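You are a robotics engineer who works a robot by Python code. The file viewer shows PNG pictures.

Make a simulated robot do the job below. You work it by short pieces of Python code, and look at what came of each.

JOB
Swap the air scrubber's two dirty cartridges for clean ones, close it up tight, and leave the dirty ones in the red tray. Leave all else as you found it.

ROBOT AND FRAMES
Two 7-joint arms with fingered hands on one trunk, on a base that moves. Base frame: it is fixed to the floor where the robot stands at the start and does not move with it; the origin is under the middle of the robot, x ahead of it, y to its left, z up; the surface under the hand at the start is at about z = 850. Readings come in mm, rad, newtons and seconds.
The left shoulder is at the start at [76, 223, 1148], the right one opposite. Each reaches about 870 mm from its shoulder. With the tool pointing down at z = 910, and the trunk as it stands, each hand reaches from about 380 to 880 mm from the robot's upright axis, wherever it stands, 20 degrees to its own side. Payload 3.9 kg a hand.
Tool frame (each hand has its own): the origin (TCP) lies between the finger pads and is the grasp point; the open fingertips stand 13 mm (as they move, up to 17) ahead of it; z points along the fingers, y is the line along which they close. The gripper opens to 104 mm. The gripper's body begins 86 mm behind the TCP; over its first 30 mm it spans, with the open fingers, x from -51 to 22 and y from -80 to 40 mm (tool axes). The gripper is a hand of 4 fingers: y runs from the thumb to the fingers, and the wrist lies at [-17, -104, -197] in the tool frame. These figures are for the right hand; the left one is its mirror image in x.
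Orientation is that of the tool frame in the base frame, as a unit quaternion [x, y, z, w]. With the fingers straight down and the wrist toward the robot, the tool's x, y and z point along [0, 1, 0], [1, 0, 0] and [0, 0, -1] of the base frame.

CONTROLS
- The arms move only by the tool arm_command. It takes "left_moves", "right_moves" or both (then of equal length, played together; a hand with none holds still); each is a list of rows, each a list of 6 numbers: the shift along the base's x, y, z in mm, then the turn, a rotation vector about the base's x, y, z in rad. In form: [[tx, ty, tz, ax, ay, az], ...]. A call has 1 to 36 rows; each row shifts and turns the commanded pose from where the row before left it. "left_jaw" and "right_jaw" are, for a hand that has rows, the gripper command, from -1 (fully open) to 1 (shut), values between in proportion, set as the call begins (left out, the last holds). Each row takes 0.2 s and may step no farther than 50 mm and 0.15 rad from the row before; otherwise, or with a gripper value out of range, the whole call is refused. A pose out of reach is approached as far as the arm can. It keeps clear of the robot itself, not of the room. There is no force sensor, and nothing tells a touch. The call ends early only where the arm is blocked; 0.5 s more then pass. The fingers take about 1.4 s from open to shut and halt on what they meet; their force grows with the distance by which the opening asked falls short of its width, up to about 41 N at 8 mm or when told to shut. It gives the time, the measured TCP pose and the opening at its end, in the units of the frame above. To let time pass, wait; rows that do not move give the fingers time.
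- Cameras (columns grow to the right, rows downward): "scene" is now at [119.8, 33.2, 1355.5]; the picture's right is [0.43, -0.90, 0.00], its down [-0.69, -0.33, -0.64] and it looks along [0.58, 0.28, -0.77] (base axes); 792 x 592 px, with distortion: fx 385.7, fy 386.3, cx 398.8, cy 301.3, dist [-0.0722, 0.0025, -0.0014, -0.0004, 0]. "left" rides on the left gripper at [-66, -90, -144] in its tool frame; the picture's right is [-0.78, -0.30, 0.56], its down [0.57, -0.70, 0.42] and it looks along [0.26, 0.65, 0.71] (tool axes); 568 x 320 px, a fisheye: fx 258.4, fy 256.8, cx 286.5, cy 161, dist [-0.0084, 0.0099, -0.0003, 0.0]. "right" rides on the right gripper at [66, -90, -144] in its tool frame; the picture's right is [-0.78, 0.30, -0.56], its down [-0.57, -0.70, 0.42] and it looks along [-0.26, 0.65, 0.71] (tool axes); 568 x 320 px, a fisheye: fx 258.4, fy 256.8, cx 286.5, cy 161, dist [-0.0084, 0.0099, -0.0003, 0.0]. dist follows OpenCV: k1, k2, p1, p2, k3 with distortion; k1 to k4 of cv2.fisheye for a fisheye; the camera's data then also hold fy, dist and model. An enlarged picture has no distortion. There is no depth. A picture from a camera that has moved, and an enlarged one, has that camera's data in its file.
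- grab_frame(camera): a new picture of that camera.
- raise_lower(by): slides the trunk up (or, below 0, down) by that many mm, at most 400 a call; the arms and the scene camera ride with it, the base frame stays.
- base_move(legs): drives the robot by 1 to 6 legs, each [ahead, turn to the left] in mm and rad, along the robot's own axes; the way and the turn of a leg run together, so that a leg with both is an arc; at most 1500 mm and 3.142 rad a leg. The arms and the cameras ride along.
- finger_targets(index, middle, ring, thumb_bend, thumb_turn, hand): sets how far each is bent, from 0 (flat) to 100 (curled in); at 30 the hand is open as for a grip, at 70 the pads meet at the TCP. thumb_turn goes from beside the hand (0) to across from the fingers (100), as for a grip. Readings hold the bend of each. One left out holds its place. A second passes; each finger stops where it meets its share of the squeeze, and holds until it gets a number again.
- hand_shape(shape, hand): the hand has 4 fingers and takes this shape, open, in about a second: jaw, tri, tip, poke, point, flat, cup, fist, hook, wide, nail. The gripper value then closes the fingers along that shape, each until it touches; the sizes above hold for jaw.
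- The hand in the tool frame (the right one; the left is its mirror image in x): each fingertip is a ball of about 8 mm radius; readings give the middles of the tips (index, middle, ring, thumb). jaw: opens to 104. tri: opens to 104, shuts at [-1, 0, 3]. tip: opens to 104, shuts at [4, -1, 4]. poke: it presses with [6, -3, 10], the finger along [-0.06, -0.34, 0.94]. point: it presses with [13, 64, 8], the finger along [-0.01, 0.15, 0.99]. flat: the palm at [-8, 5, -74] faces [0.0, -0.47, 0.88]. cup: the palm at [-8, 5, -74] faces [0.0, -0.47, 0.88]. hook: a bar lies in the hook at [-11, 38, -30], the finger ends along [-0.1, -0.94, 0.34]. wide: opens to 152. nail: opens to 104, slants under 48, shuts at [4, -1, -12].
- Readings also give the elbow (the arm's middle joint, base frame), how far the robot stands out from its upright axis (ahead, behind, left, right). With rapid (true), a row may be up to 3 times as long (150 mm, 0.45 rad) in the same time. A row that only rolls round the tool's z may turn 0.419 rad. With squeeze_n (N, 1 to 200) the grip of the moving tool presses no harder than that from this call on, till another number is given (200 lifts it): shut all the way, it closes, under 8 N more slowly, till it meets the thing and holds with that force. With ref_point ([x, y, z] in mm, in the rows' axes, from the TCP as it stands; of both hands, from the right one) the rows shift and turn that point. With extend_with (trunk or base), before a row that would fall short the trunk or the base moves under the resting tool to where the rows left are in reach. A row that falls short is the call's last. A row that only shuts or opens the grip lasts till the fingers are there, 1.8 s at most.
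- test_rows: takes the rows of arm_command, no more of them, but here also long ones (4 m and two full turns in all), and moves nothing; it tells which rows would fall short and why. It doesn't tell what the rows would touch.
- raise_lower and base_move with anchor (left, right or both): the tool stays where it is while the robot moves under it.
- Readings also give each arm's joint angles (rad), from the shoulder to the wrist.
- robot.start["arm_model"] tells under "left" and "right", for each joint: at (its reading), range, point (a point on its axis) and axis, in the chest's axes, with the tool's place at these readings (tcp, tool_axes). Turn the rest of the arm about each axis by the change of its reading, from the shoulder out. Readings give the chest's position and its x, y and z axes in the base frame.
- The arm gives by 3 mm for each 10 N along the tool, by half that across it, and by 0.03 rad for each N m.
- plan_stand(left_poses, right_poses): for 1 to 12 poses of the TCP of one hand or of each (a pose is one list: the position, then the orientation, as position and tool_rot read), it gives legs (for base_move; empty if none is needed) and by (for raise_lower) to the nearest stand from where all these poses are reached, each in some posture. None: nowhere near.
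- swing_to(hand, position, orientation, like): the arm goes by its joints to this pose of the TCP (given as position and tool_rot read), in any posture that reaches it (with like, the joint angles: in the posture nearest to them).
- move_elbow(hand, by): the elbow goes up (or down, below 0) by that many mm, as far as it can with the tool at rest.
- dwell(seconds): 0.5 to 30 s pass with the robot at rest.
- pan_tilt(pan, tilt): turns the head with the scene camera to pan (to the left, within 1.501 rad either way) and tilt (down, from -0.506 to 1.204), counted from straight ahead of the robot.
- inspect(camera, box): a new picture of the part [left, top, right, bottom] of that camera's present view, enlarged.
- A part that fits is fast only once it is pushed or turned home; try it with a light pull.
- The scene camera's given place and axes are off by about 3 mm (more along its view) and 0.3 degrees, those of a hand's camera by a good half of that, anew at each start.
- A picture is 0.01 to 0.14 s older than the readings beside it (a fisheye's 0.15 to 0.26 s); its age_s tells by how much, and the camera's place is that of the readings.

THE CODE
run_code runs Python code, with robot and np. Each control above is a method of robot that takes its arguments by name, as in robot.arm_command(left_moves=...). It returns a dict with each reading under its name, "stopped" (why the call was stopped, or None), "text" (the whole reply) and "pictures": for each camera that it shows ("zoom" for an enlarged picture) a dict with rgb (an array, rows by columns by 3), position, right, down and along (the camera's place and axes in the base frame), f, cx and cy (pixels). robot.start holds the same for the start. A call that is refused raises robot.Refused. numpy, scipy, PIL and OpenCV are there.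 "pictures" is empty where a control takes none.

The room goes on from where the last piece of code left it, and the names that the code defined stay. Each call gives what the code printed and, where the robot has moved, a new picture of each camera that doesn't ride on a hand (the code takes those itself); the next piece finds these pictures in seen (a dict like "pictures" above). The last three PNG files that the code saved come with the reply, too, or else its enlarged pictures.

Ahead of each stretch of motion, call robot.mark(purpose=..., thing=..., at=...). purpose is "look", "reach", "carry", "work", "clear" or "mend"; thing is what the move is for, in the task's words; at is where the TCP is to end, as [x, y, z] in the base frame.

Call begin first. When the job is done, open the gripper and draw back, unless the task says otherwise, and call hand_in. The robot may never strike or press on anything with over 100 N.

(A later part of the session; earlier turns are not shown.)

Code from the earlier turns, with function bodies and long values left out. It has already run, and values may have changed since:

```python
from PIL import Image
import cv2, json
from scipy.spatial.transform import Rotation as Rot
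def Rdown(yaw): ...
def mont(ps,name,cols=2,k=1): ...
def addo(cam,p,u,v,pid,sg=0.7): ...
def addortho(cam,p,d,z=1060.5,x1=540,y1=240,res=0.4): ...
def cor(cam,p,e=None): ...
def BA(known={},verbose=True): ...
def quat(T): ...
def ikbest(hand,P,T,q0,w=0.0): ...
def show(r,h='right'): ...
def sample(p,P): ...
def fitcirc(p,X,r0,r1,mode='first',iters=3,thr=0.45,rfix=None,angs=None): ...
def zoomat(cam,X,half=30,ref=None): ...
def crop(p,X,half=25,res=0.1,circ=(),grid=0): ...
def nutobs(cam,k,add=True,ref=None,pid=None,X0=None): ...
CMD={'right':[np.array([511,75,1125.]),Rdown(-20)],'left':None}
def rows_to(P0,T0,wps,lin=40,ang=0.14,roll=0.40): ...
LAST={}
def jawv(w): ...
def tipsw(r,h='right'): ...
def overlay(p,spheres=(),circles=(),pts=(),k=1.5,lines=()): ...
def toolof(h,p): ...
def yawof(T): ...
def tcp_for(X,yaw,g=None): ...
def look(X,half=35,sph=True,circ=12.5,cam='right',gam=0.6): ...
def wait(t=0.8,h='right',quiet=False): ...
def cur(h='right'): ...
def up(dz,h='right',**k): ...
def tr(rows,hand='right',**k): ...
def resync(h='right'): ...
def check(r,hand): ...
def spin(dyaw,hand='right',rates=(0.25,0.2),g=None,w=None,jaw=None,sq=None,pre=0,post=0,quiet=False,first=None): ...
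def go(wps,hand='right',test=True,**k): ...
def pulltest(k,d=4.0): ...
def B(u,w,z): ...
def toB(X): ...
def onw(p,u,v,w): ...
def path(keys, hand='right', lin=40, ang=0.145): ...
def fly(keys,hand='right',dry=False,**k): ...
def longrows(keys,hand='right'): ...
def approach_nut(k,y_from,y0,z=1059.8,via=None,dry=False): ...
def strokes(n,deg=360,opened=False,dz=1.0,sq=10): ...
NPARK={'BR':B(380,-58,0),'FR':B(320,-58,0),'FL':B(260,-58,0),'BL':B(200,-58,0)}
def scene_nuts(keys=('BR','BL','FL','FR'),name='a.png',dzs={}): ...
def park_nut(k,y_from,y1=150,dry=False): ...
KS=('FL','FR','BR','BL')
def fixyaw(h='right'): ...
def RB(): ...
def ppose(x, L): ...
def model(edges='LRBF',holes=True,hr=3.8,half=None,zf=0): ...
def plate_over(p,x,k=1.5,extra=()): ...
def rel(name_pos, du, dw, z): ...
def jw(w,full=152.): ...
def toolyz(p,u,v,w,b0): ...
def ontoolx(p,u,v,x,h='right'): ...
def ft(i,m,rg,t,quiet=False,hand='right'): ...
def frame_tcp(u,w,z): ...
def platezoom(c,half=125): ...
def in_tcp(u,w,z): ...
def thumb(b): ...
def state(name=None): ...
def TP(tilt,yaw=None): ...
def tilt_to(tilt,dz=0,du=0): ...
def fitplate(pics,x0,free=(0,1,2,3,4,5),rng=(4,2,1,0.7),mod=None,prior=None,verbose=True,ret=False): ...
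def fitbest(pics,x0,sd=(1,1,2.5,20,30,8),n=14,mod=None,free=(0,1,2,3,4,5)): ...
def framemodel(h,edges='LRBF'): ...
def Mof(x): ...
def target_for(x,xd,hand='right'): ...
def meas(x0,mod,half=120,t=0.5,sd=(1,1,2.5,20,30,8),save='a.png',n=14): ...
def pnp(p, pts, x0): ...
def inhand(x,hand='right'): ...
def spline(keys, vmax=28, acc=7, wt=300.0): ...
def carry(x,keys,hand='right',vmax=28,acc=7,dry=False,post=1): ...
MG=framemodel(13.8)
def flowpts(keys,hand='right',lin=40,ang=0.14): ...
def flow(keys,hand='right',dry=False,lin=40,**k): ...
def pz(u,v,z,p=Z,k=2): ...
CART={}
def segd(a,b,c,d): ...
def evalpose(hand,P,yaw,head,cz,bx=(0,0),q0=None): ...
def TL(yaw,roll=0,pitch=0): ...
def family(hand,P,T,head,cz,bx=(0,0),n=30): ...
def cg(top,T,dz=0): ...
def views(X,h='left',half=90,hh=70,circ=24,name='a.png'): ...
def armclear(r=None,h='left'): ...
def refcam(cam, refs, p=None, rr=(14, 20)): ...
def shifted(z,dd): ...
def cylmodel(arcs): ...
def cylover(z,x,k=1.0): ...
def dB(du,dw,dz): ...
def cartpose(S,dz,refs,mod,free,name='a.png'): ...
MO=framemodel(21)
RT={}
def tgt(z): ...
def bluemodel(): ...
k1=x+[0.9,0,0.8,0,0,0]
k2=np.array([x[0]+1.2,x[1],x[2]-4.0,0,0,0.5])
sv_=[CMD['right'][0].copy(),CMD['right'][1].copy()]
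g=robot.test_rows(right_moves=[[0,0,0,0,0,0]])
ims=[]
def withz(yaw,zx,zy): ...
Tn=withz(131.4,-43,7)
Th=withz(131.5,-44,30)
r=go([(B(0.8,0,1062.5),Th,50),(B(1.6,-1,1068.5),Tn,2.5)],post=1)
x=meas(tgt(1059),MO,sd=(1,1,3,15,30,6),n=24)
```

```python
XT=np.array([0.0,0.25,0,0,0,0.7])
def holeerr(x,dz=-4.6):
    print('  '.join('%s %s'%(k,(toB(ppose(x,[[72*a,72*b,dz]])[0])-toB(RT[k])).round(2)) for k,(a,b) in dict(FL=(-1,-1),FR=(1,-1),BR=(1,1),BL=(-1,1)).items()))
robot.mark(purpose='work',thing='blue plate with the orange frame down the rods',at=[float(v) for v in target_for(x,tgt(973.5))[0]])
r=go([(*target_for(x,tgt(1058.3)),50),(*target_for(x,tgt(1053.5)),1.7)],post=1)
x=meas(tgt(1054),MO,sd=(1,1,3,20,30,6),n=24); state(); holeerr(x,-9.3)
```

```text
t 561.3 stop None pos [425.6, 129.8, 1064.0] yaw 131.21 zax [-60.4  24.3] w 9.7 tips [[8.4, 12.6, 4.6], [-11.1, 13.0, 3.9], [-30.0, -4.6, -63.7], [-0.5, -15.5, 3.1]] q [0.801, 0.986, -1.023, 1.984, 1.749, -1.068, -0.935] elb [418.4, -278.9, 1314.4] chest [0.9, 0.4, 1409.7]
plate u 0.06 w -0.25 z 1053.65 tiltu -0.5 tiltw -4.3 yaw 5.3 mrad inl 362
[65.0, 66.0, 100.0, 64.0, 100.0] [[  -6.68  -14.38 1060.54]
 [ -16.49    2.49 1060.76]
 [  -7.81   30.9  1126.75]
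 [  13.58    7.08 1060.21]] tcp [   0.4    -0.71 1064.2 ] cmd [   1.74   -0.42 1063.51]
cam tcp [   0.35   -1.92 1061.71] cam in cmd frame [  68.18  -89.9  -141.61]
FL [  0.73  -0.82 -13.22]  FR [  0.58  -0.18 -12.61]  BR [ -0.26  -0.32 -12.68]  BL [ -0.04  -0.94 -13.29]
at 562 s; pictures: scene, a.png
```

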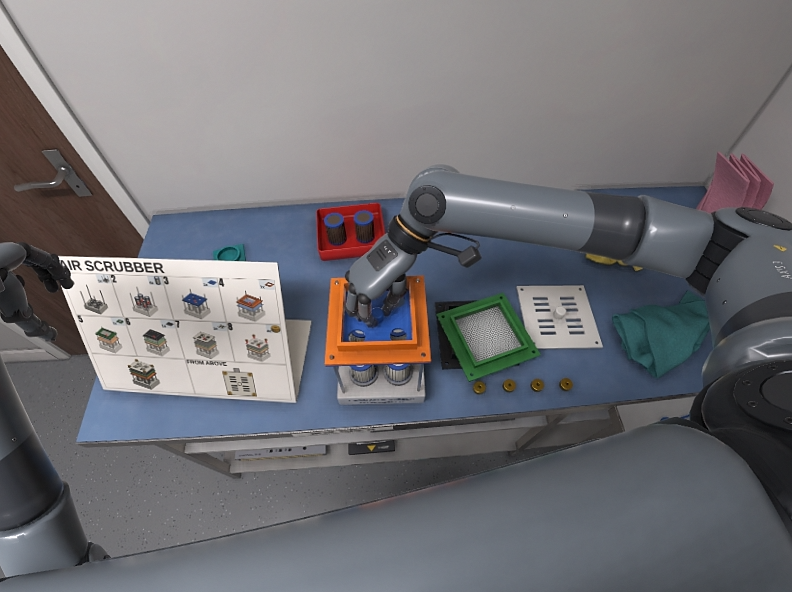

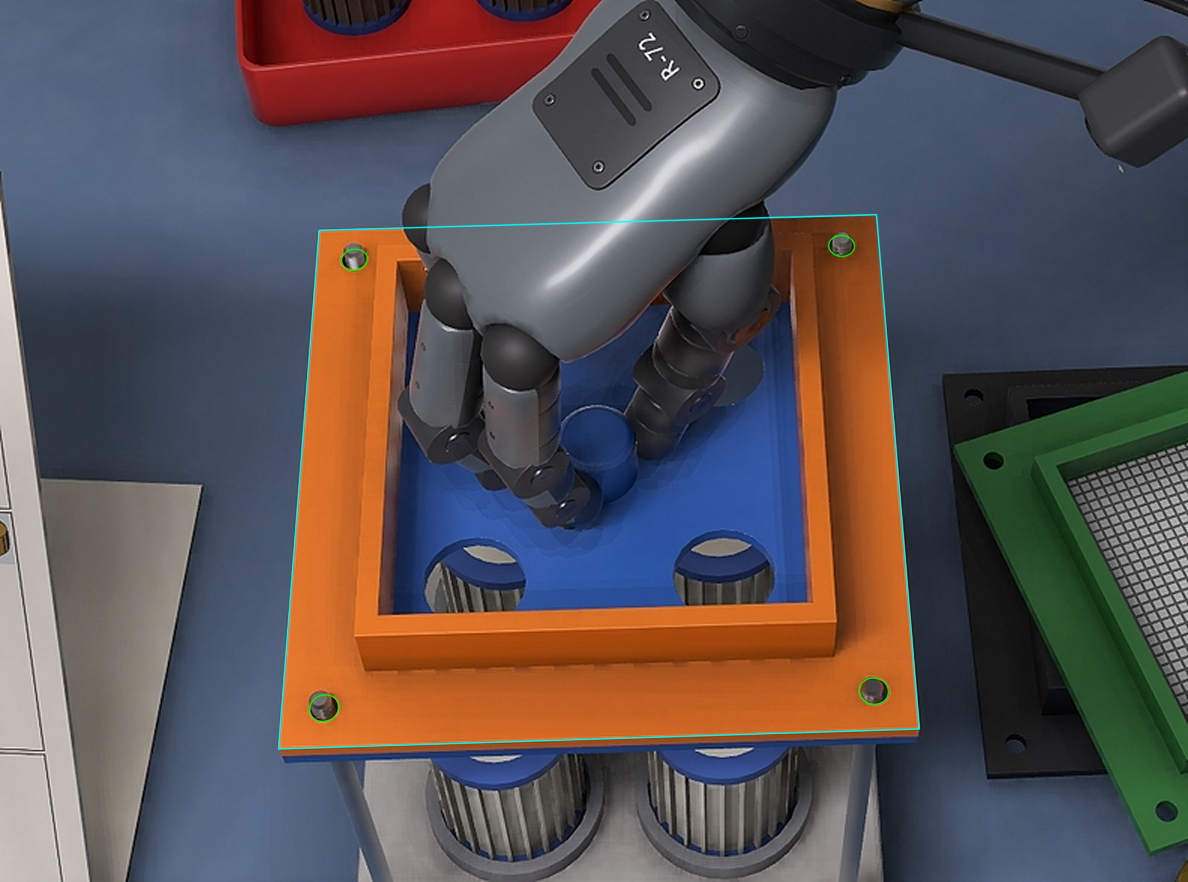

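```python
r=go([(*target_for(x,tgt(1053.3)),50),(*target_for(x,tgt(1045.5)),2.7)],post=1)
x=meas(tgt(1046),MO,sd=(1,1,3,20,30,6),n=24); state(); holeerr(x,-4.6)
```

```text
t 562.9 stop None pos [427.8, 128.3, 1056.0] yaw 130.82 zax [-58.1  35.9] w 9.7 tips [[8.4, 12.6, 4.6], [-11.1, 13.0, 3.9], [-30.0, -4.6, -63.7], [-0.5, -15.5, 3.1]] q [0.787, 0.979, -1.026, 1.972, 1.742, -1.054, -0.949] elb [416.7, -278.7, 1310.0] chest [0.7, 0.3, 1409.7]
plate u 0.07 w 0.60 z 1045.76 tiltu -13.4 tiltw 2.4 yaw -1.5 mrad inl 363
[65.0, 66.0, 100.0, 64.0, 100.0] [[  -4.79  -12.41 1052.5 ]
 [ -14.44    4.56 1052.83]
 [  -4.84   32.86 1118.74]
 [  15.66    8.87 1051.99]] tcp [   2.46    1.2  1056.1 ] cmd [   1.71    0.07 1055.35]
cam tcp [  -1.15   -0.88 1054.46] cam in cmd frame [  67.22  -89.2  -142.15]
FL [  0.19   0.48 -15.  ]  FR [  0.04   0.13 -15.34]  BR [  0.19  -0.02 -17.28]  BL [  0.41   0.35 -16.93]
at 563 s; pictures: scene, a.png
```

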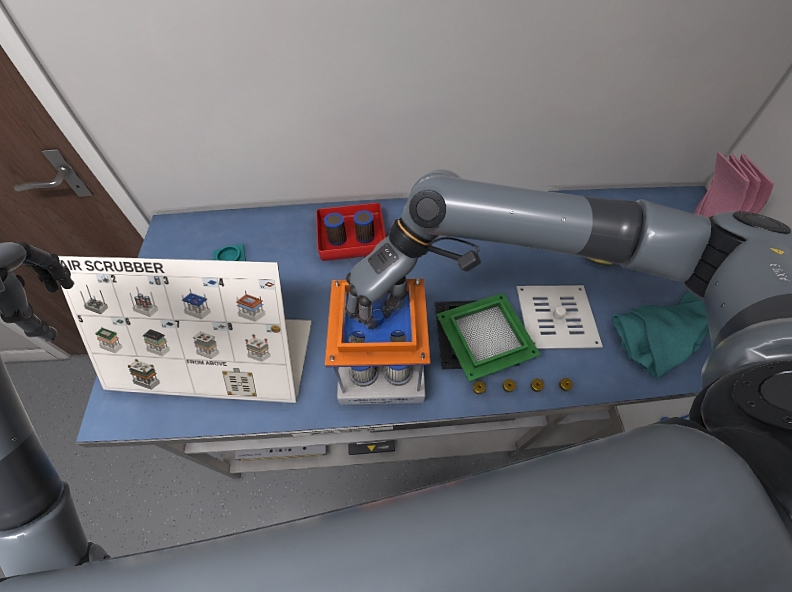

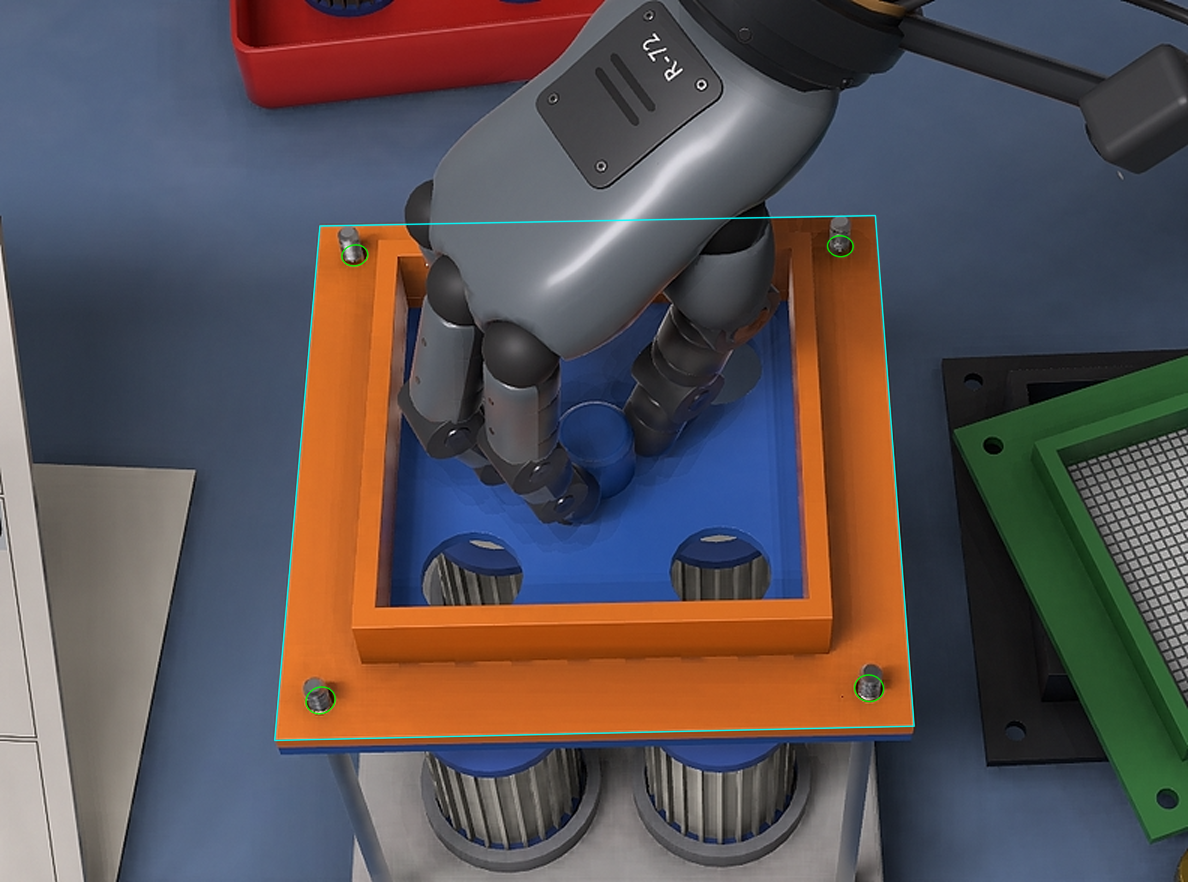

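```python
XT=np.array([-0.1,0.3,0,0,0,0.7])
r=carry(x,[tgt(1040),tgt(973.0)],vmax=6,acc=3)
x=meas(tgt(973.5),MO,sd=(1,1,2.5,15,15,6),n=20); show(LAST['r']); state()
```

```text
plate u -0.35 w -0.06 z 973.94 tiltu 1.7 tiltw -2.3 yaw 4.1 mrad inl 356
t 567.0 stop None pos [426.2, 129.9, 983.9] yaw 130.99 zax [-43.7  37. ] w 9.7 tips [[8.4, 12.6, 4.6], [-11.1, 13.0, 3.9], [-30.0, -4.6, -63.7], [-0.9, -14.9, 2.8]] q [0.726, 0.89, -1.115, 1.841, 1.656, -0.972, -1.049] elb [407.1, -264.2, 1283.4] chest [1.9, -0.1, 1410.1]
[65.0, 66.0, 100.0, 64.0, 100.0] [[  -6.66  -13.59  980.09]
 [ -16.34    3.34  980.65]
 [  -6.93   30.71 1046.97]
 [  13.04    7.81  980.25]] tcp [  0.55  -0.03 983.9 ] cmd [  1.52  -0.36 982.58]
cam tcp [ -0.51  -1.64 982.92] cam in cmd frame [  68.76  -89.37 -143.24]
at 567 s; pictures: scene, a.png
```

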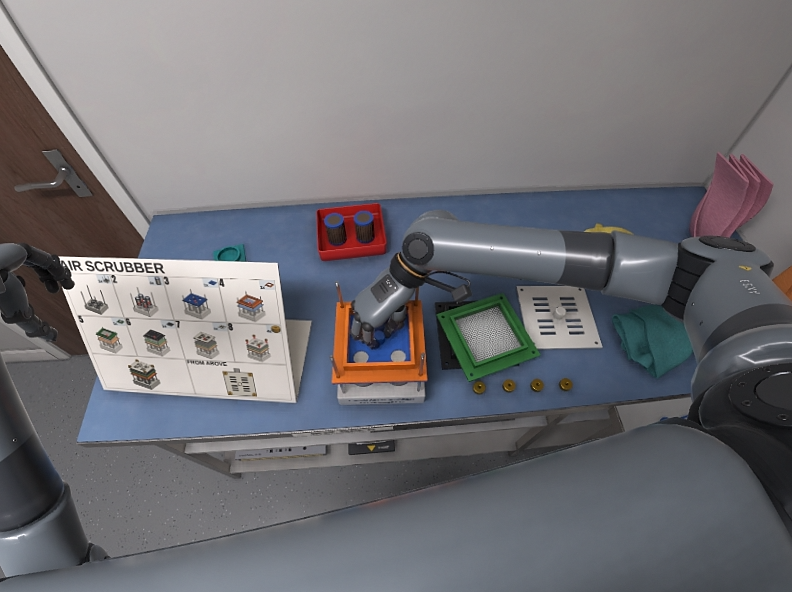

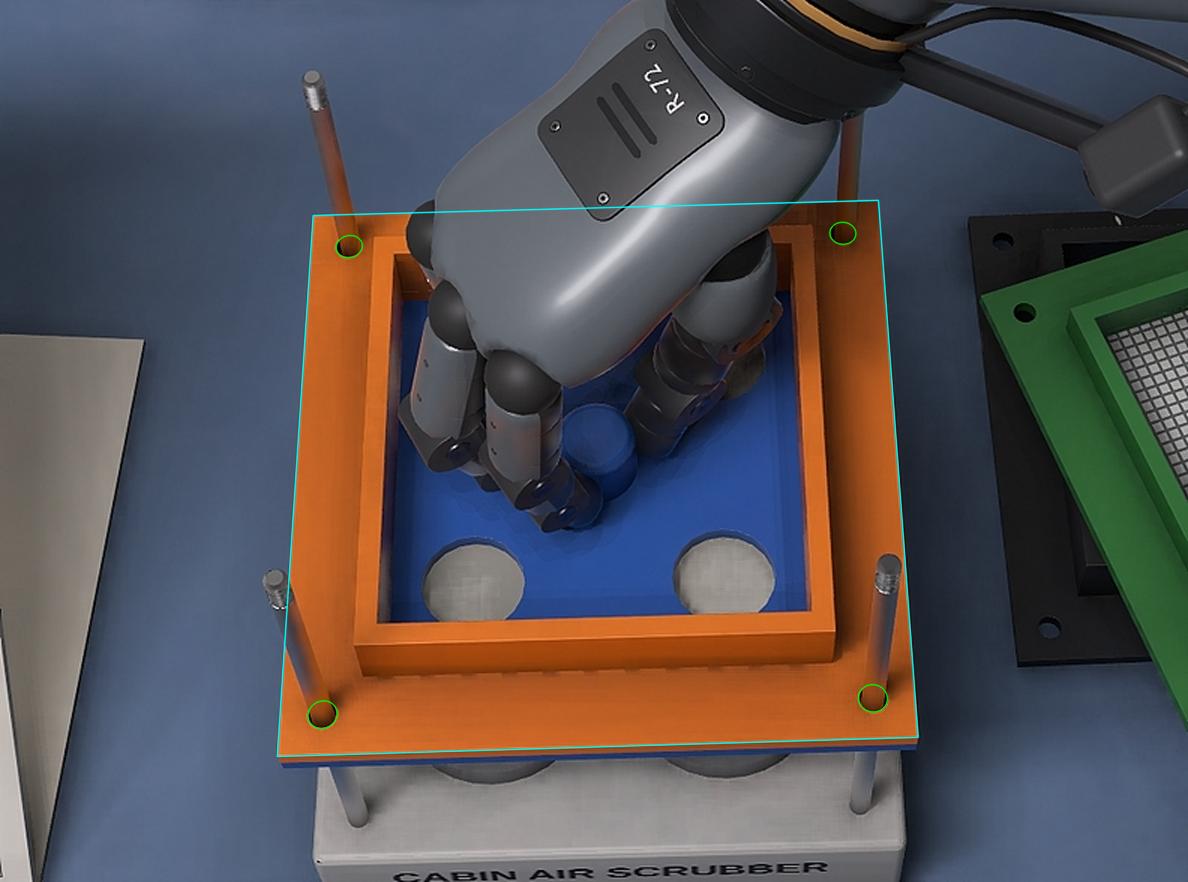

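```python
robot.mark(purpose='clear',thing='blue plate knob',at=[float(v) for v in cur()+[0,0,45]])
r=go([],w=32,quiet=True)
Zg=platezoom(B(226,50,895),135); xg=fitbest(Zg,[226.6,50.7,883.6,0,0,318],mod=MG,free=(0,1,2,5),sd=(1,1,1,0,0,6))
def wallgrip(x,h,tilt,yaw0=108.):
    return ppose([x[0],x[1],x[2],0,0,x[5]],[[58.3,-1.2,h]])[0],TP(tilt,yaw0+np.degrees(x[5]/1000))
Pg,Tg=wallgrip(xg,12.3,3)
keys=[(cur()+[0,0,12],None,8),(cur()+dB(6,0,46),None,20),(B(130,8,1036),TP(2,129)),(Pg+dB(-25,-8,85),Tg),(Pg+[0,0,24],Tg,26),(Pg,Tg,7)]
print(flow(keys,dry=True))
r=flow(keys[:2],quiet=True)
robot.mark(purpose='reach',thing='green frame',at=[float(v) for v in Pg])
r=flow(keys[2:],w=22,post=1)
wait(0.5,quiet=True); state()
x=meas(xg,MG,t=0,sd=(1,1,1,10,10,6),n=8,save=None)
Z=platezoom(Pg,60)
mont([overlay(Z,[(t,8) for t in tipsw(LAST['r'])],k=1),cv2.resize(look(Pg,45,circ=0),None,fx=0.66,fy=0.66)],'a.png',2)
```

```text
plate u 227.10 w 52.31 z 881.77 tiltu 0.0 tiltw 0.0 yaw 321.8 mrad inl 357
(19, 'every row is in reach')
t 573.3 stop None pos [554.6, -132.0, 894.1] yaw 126.62 zax [-31.5  50.6] w 21.2 tips [[7.6, 17.3, 3.6], [-11.3, 18.9, 4.6], [-30.0, -6.7, -54.2], [0.0, -19.2, 2.7]] q [0.506, 1.073, -0.93, 1.272, 2.035, -1.192, -1.878] elb [371.9, -332.4, 1285.4] chest [0.3, 0.4, 1408.6]
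[62.0, 62.0, 95.0, 62.0, 100.0] [[270.91  55.63 891.57]
 [261.63  72.18 890.74]
 [280.41 100.91 948.05]
 [301.04  77.58 890.4 ]] tcp [283.72  69.74 894.2 ] cmd [282.78  69.61 894.07]
cam tcp [281.47  69.82 893.36] cam in cmd frame [  66.4   -90.53 -143.06]
plate u 227.80 w 52.39 z 885.14 tiltu 13.9 tiltw 84.1 yaw 324.4 mrad inl 326
tool [ 554.3  -129.68  893.36] yaw 126.71 [-27.82  48.61] cmd [ 554.37 -131.01  894.07]
at 574 s; pictures: scene, a.png
```

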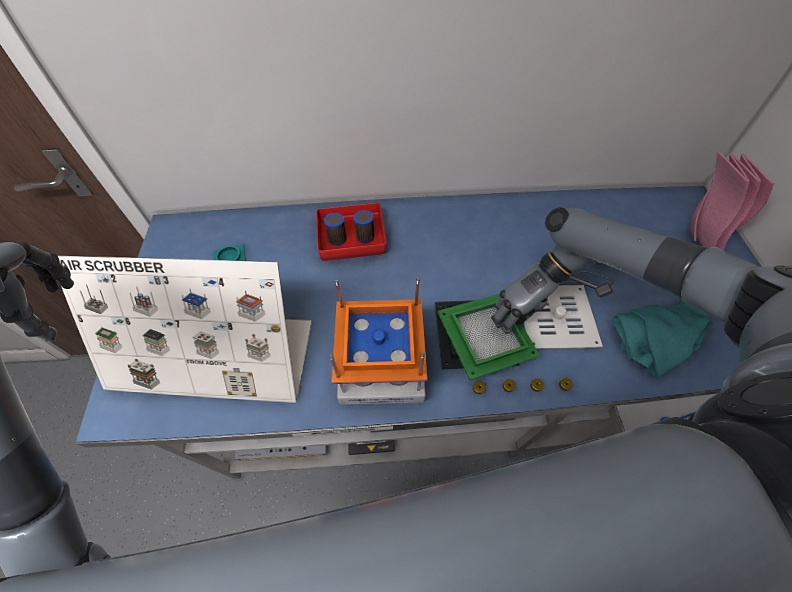

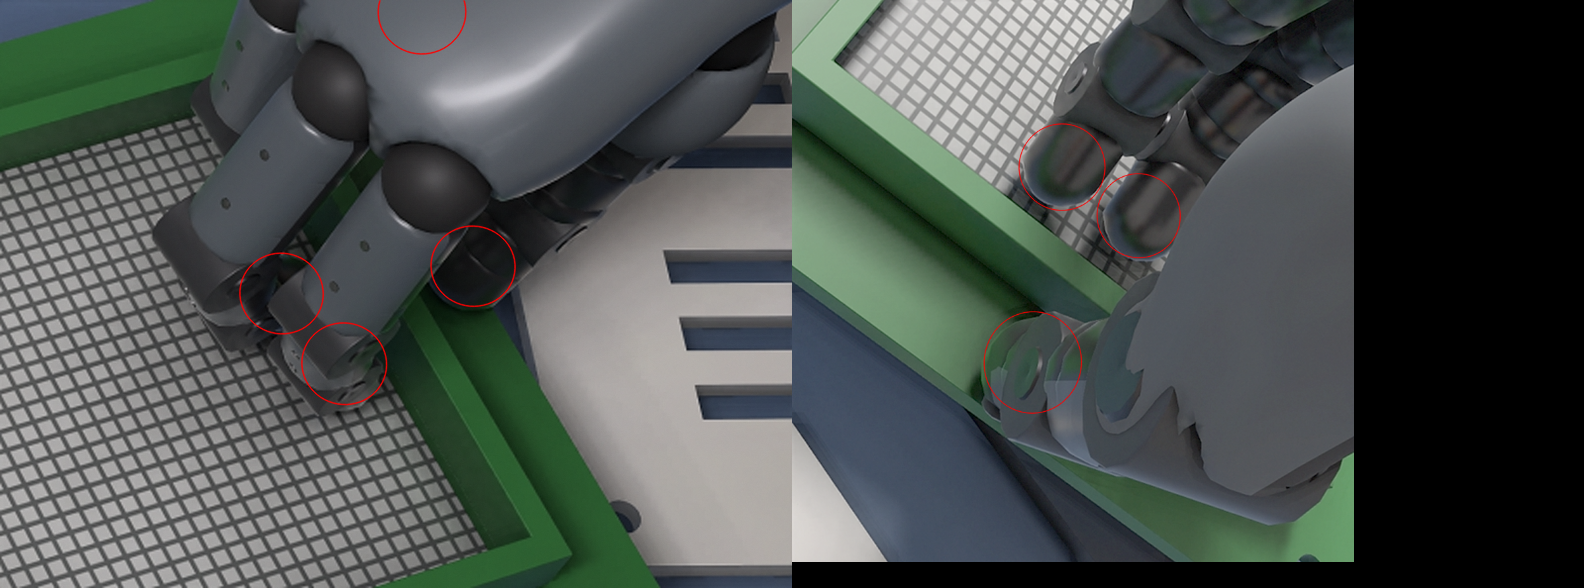

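```python
r=go([],jaw=1,sq=200,post=3,quiet=True); print(r['right_gripper_width'],r['right_fingertips'])
x1=meas(x,MG,sd=(1,1,1.5,15,30,15),n=16,save=None)
robot.mark(purpose='carry',thing='green frame onto the rods',at=[float(v) for v in target_for(x1,tgt(999.6))[0]])
r=carry(x1,[[x1[0],x1[1],x1[2]+8,x1[3]*.7,x1[4]*.7,x1[5]],[x1[0],x1[1],x1[2]+30,x1[3]*.3,x1[4]*.3,x1[5]]],vmax=10,acc=4)
x=meas([x1[0],x1[1],x1[2]+30,0,x1[4]*.3,x1[5]],MG,half=135,sd=(2,2,3,20,40,30),n=30); state(); print(LAST['r']['right_fingertips'])
```

```text
0.0 [[8.2, 9.0, 4.4], [-10.6, 7.4, 3.2], [-30.6, -7.3, -59.5], [-0.8, -6.8, 2.1]]
plate u 225.74 w 50.95 z 883.72 tiltu 8.6 tiltw 44.0 yaw 336.8 mrad inl 359
plate u 225.87 w 52.59 z 911.43 tiltu 32.1 tiltw -8.1 yaw 320.4 mrad inl 330
[69.0, 70.0, 100.0, 70.0, 100.0] [[278.43  58.87 921.85]
 [272.92  77.23 921.96]
 [276.55 100.77 989.05]
 [289.96  73.94 924.54]] tcp [283.39  70.12 925.9 ] cmd [282.43  69.62 925.84]
cam tcp [281.17  69.65 925.7 ] cam in cmd frame [  67.15  -91.39 -142.82]
[[8.2, 9.0, 4.4], [-10.8, 6.5, 4.1], [-30.4, -4.2, -63.5], [-0.8, -7.6, 1.1]]
at 578 s; pictures: scene, a.png
```

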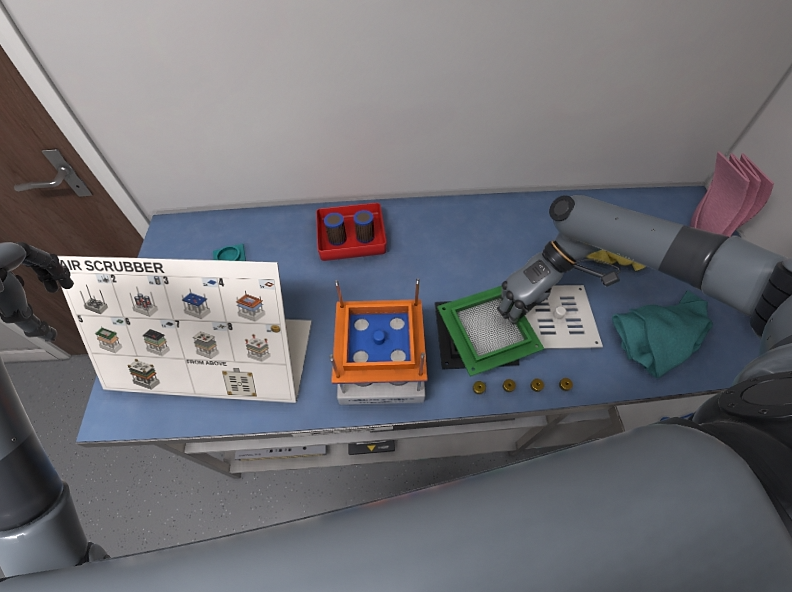

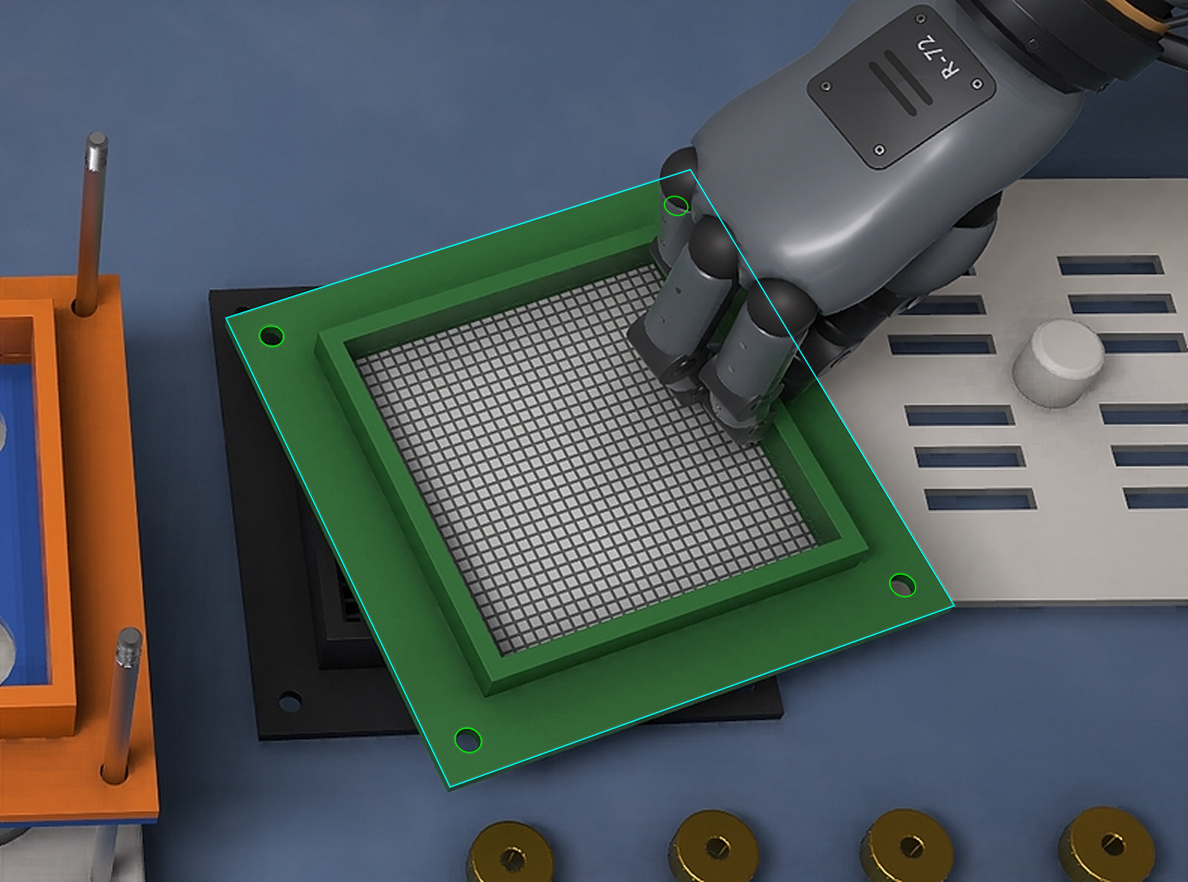

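```python
keys=[[222,52,1000,0,0,200],[205,48,1066,0,0,90],[150,34,1084,0,0,20],[50,10,1084,0,0,0],[0,0.3,1080,0,0,0.7],tgt(1069)]
print(carry(x,keys,dry=True))
r=carry(x,keys)
x=meas(tgt(1069),MG,sd=(2,2,2.5,20,25,20),n=30); holeerr(x); print(LAST['r']['right_fingertips'])
```

```text
(18, 'every row is in reach')
plate u -1.18 w 4.18 z 1063.67 tiltu 27.9 tiltw -14.3 yaw -14.5 mrad inl 316
FL [-1.88  5.22 -1.26]  FR [-2.06  2.97  0.78]  BR [-0.07  2.77  4.81]  BL [0.18 5.04 2.78]
[[8.2, 9.0, 4.4], [-10.8, 6.5, 4.1], [-29.4, -3.9, -64.9], [-0.8, -7.6, 1.1]]
at 583 s; pictures: scene, a.png
```

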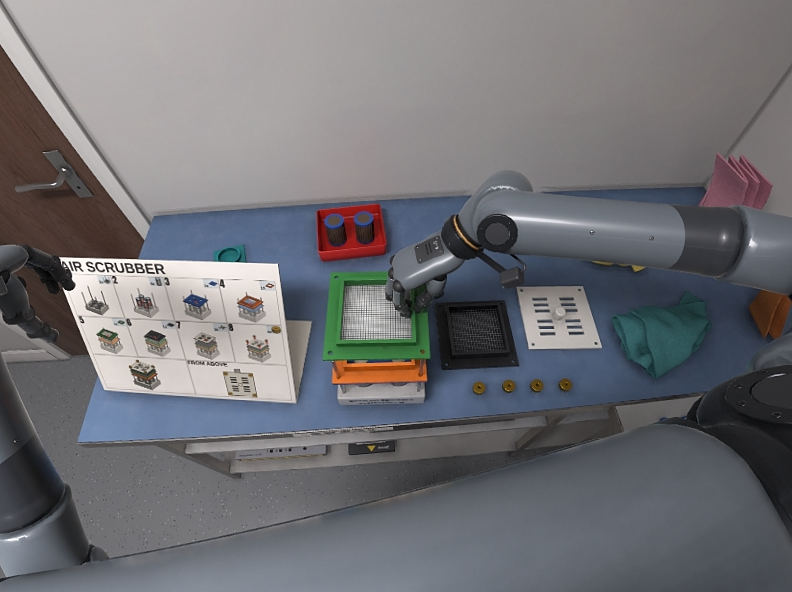

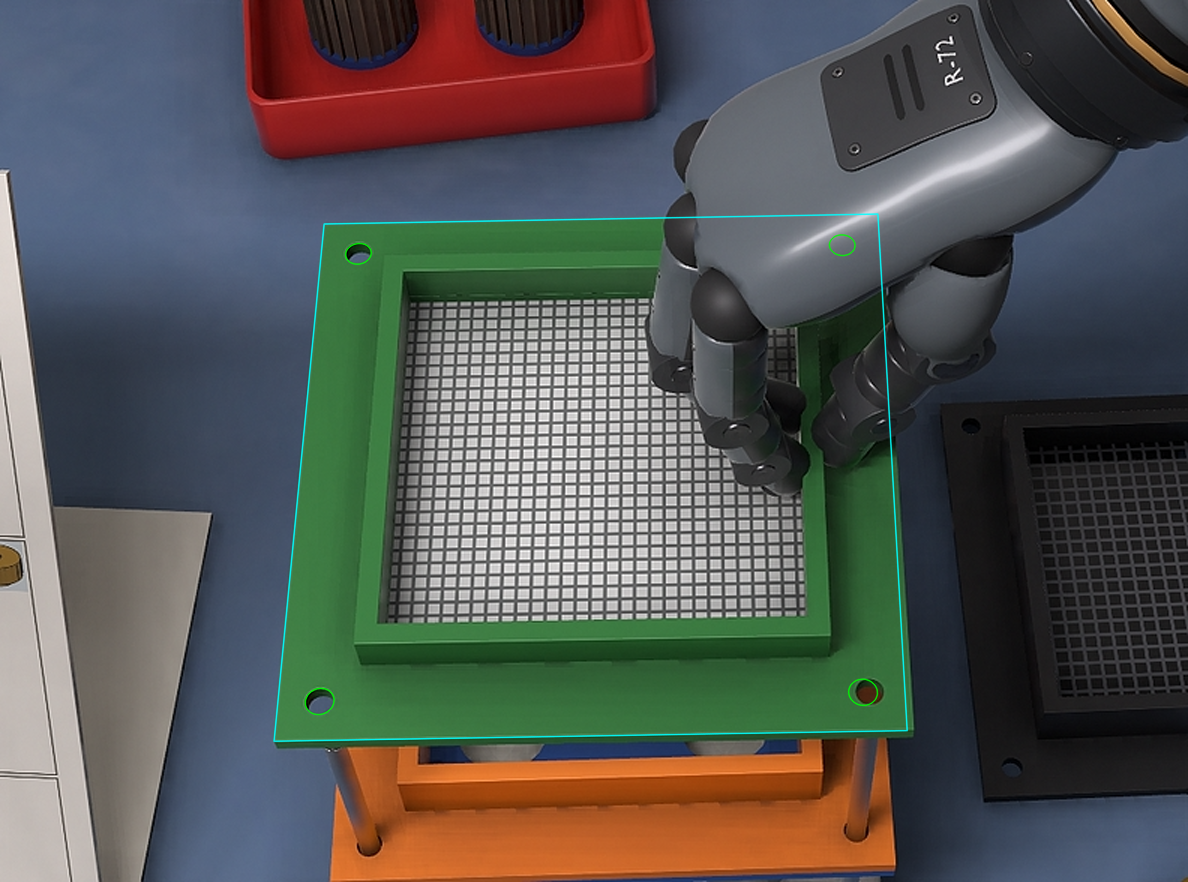

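```python
def wmodel(h=None):
    L,N=model('LRBF',holes=False); Lh,Nh=model('',holes=True); Lr,Nr=model('R',holes=False); k=Lr[:,1]<-15
    Ls=[L,Lh,Lh,Lr[k],Lr[k],Lr[k]]; Ns=[N,Nh,Nh,Nr[k],Nr[k],Nr[k]]
    if h:
        a=np.linspace(-52,52,16); o=np.ones(16)
        Ls+=[np.stack([a,-56*o,h*o],1),np.stack([a,56*o,h*o],1),np.stack([-56*o,a,h*o],1)]; Ns+=[np.tile([0,1,0],(16,1)),np.tile([0,-1,0],(16,1)),np.tile([1,0,0],(16,1))]
    return np.vstack(Ls),np.vstack(Ns)
WM=wmodel(); WG=wmodel(13.8)
Z=LAST['Z']
xa=fitbest(Z,[0,1.5,1069,15,0,-14],mod=WM,sd=(1.5,1.5,2.5,15,15,8),n=30); holeerr(xa)
xb_=fitbest(Z,xa,mod=WG,sd=(.5,.5,1,5,5,2),n=8)
Image.fromarray(plate_over(Z,xa,k=2)).save('a.png')
```

```text
plate u -0.17 w 1.48 z 1068.54 tiltu 13.1 tiltw -10.0 yaw -11.7 mrad inl 404
FL [-0.71  2.22  4.98]  FR [-0.87  0.4   6.41]  BR [0.73 0.24 8.3 ]  BL [0.96 2.08 6.88]
plate u -0.20 w 1.43 z 1068.63 tiltu 13.4 tiltw -11.1 yaw -11.6 mrad inl 421
at 583 s; pictures: a.png
```

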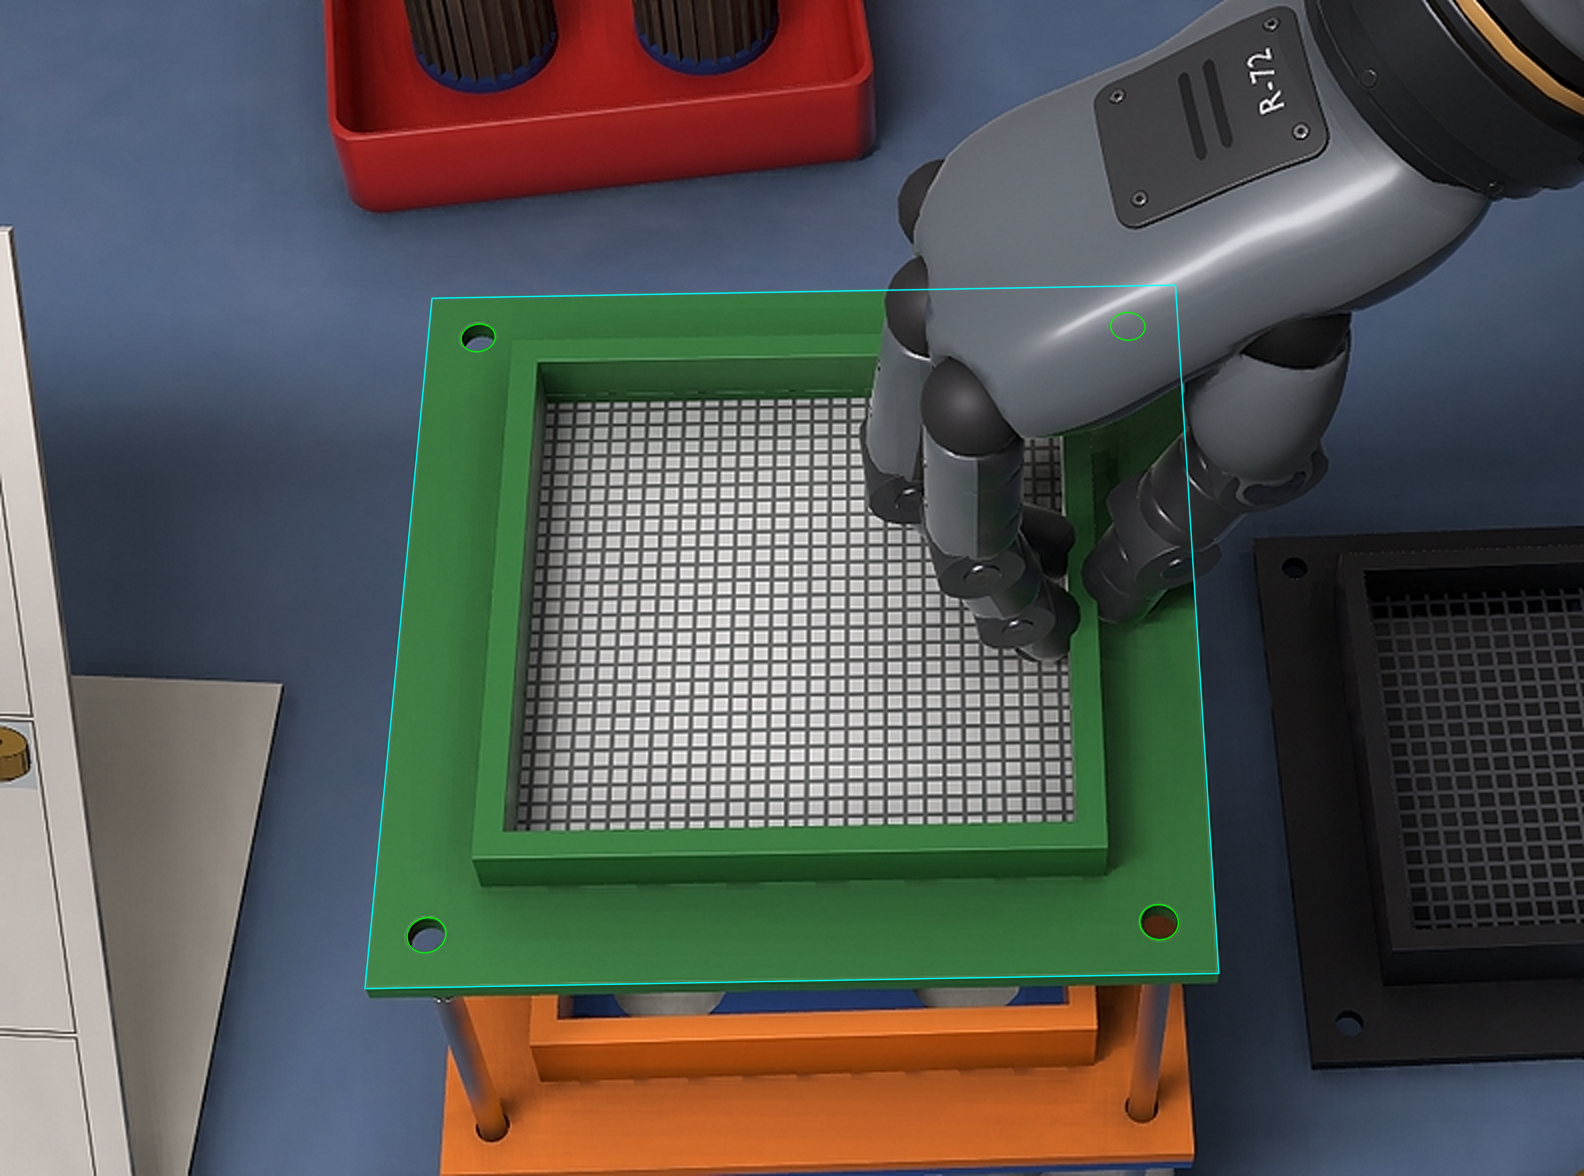

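```python
x=(xa+xb_)/2
def step(x,z,mod,v=2.5,sd=(1,1,1.5,12,12,6),n=20,first=None):
    w=([(*target_for(x,tgt(first)),50)] if first else [])+[(*target_for(x,tgt(z)),v)]
    go(w,post=1,quiet=True); x=meas(tgt(z),mod,sd=sd,n=n); holeerr(x); return x
x=step(x,1064,WG)
```

```text
plate u 0.85 w -0.32 z 1063.34 tiltu -3.6 tiltw -7.2 yaw -3.5 mrad inl 437
FL [ 0.88 -0.27  1.18]  FR [ 0.73 -0.9   2.22]  BR [ 1.16 -1.04  1.7 ]  BL [ 1.38 -0.39  0.66]
at 584 s; pictures: scene, a.png
```

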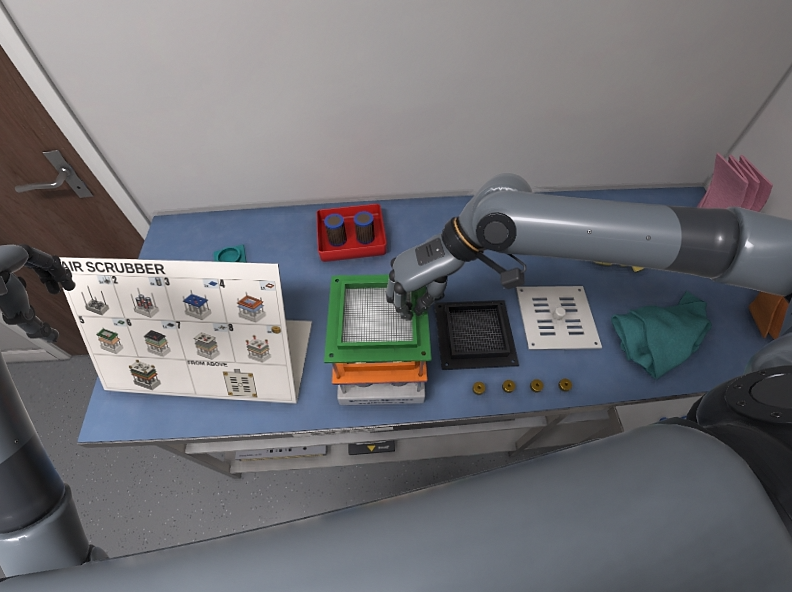

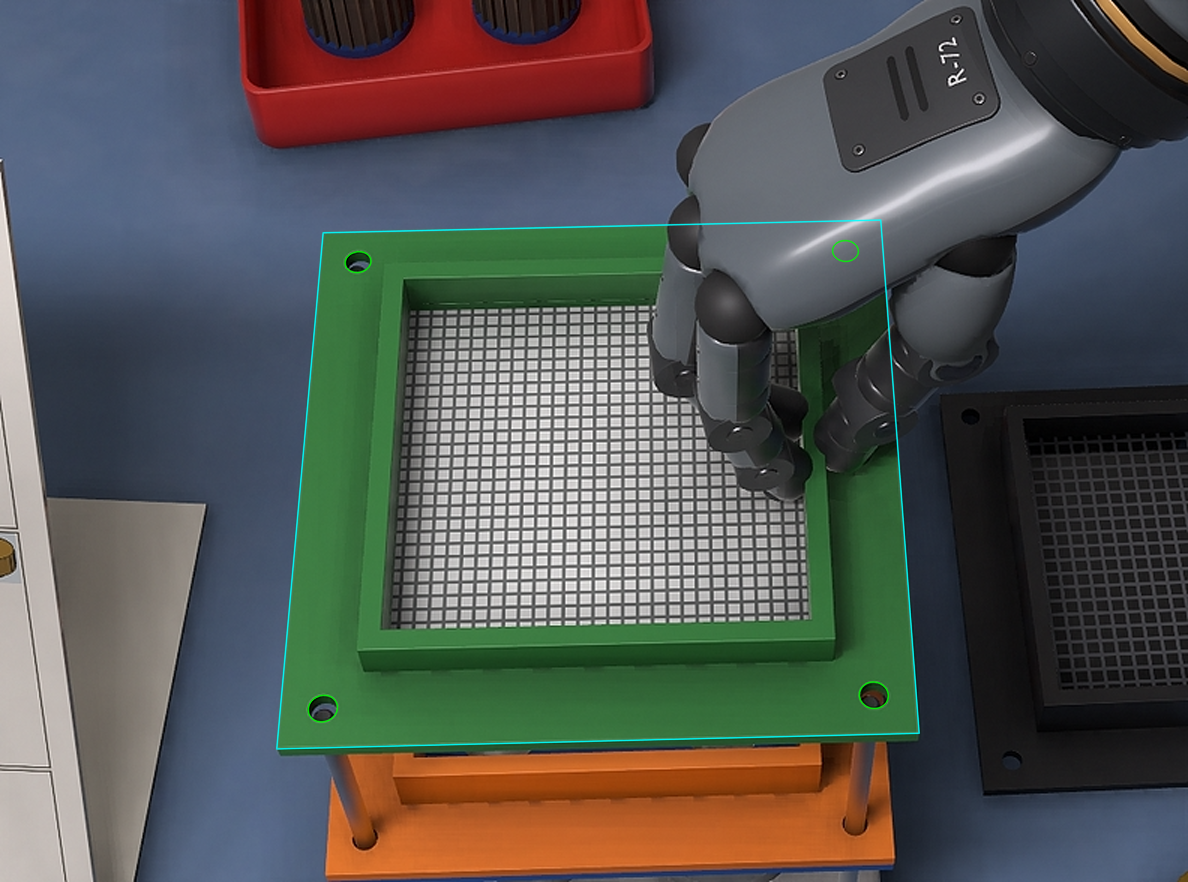

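```python
robot.mark(purpose='work',thing='green frame down the rods',at=[float(v) for v in target_for(x,tgt(999.6))[0]])
def damp(x,k=0.75): y=x.copy(); t=tgt(x[2]); y=t+(x-t)*k; return y
x=step(damp(x),1054.5,WG,first=1063)
```

```text
plate u -0.34 w -0.37 z 1055.00 tiltu -2.1 tiltw -2.1 yaw 2.8 mrad inl 430
FL [ 0.11 -0.76 -6.9 ]  FR [-0.04 -0.49 -6.59]  BR [-0.51 -0.63 -6.9 ]  BL [-0.29 -0.88 -7.2 ]
at 586 s; pictures: scene, a.png
```

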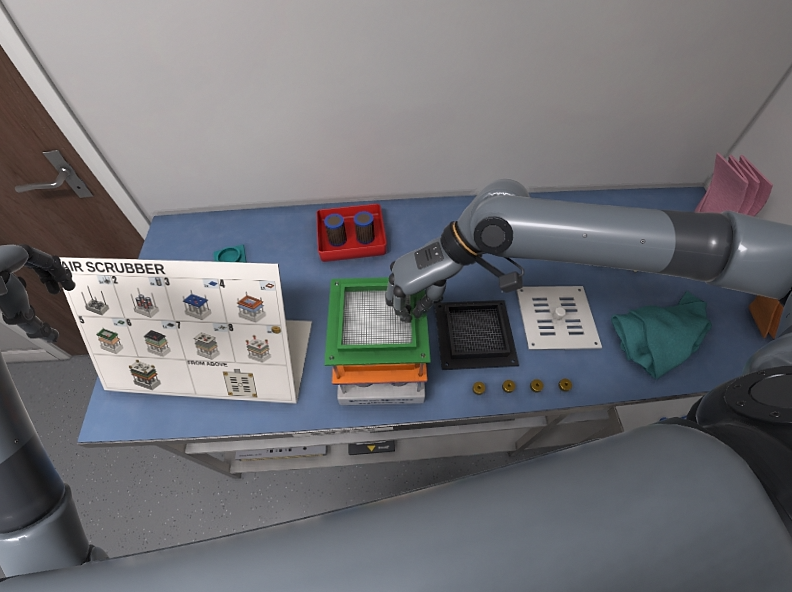

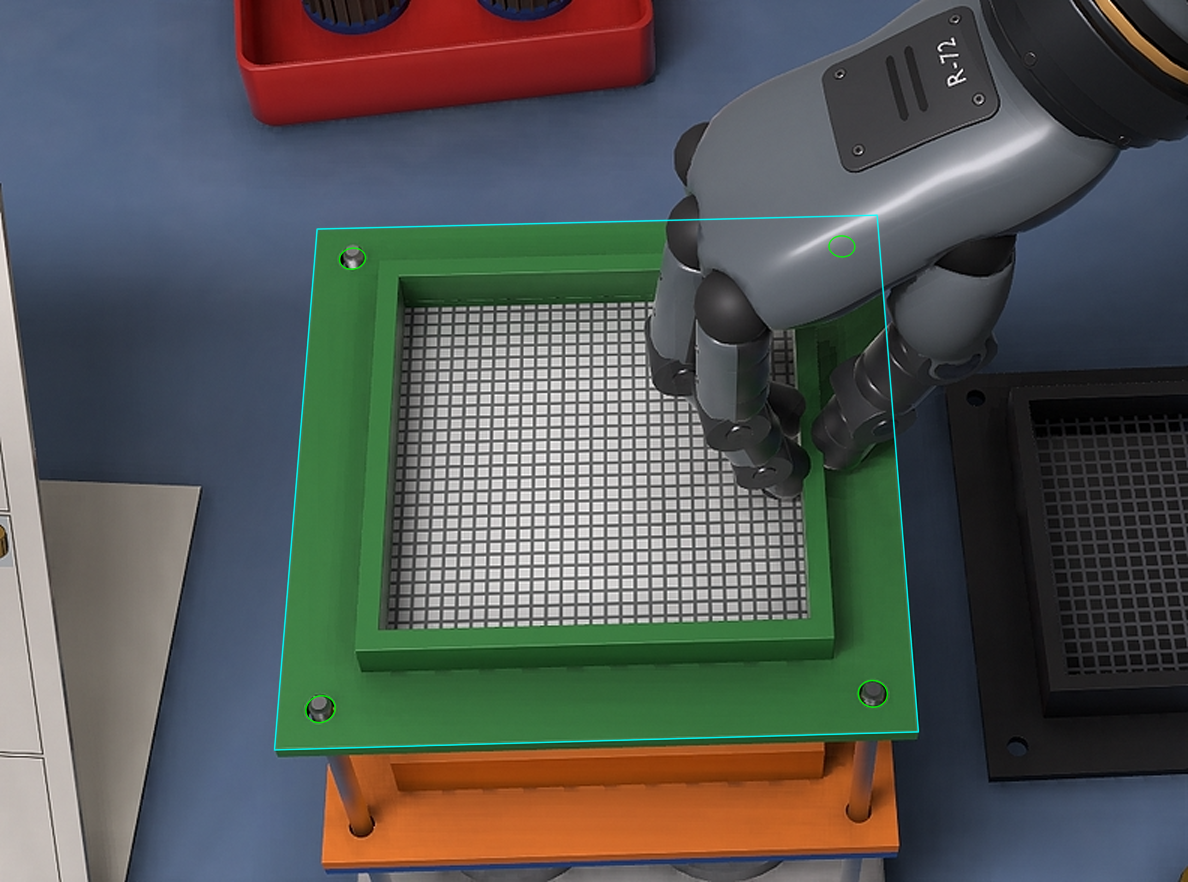

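```python
def rodshift(Z,keys=('FL','FR','BL')):
    d=[]
    for k in keys:
        X,rr,fr=fitcirc(Z,RT[k],1.2,2.7,mode='max',rfix=2.0)
        if fr>0.6: d.append(toB(X)-toB(RT[k]))
    d=np.array(d); print('rod shift',d[:,:2].round(2).tolist()); return np.r_[d.mean(0)[:2],0,0,0,0]
x=x-rodshift(LAST['Z']); holeerr(x)
x=step(x,1048.5,WG,v=2.0,first=1054.8,sd=(1,1,2.5,20,25,6))
```

```text
rod shift [[0.02, 0.05], [0.05, 0.13], [-0.02, 0.25]]
FL [ 0.09 -0.91 -6.9 ]  FR [-0.06 -0.63 -6.59]  BR [-0.53 -0.77 -6.9 ]  BL [-0.31 -1.02 -7.2 ]
plate u -0.08 w 0.34 z 1048.52 tiltu 8.2 tiltw -3.5 yaw 5.6 mrad inl 414
FL [  0.59  -0.2  -14.22]  FR [  0.43   0.47 -13.71]  BR [ -0.44   0.33 -12.53]  BL [ -0.22  -0.32 -13.04]
at 588 s; pictures: scene, a.png
```

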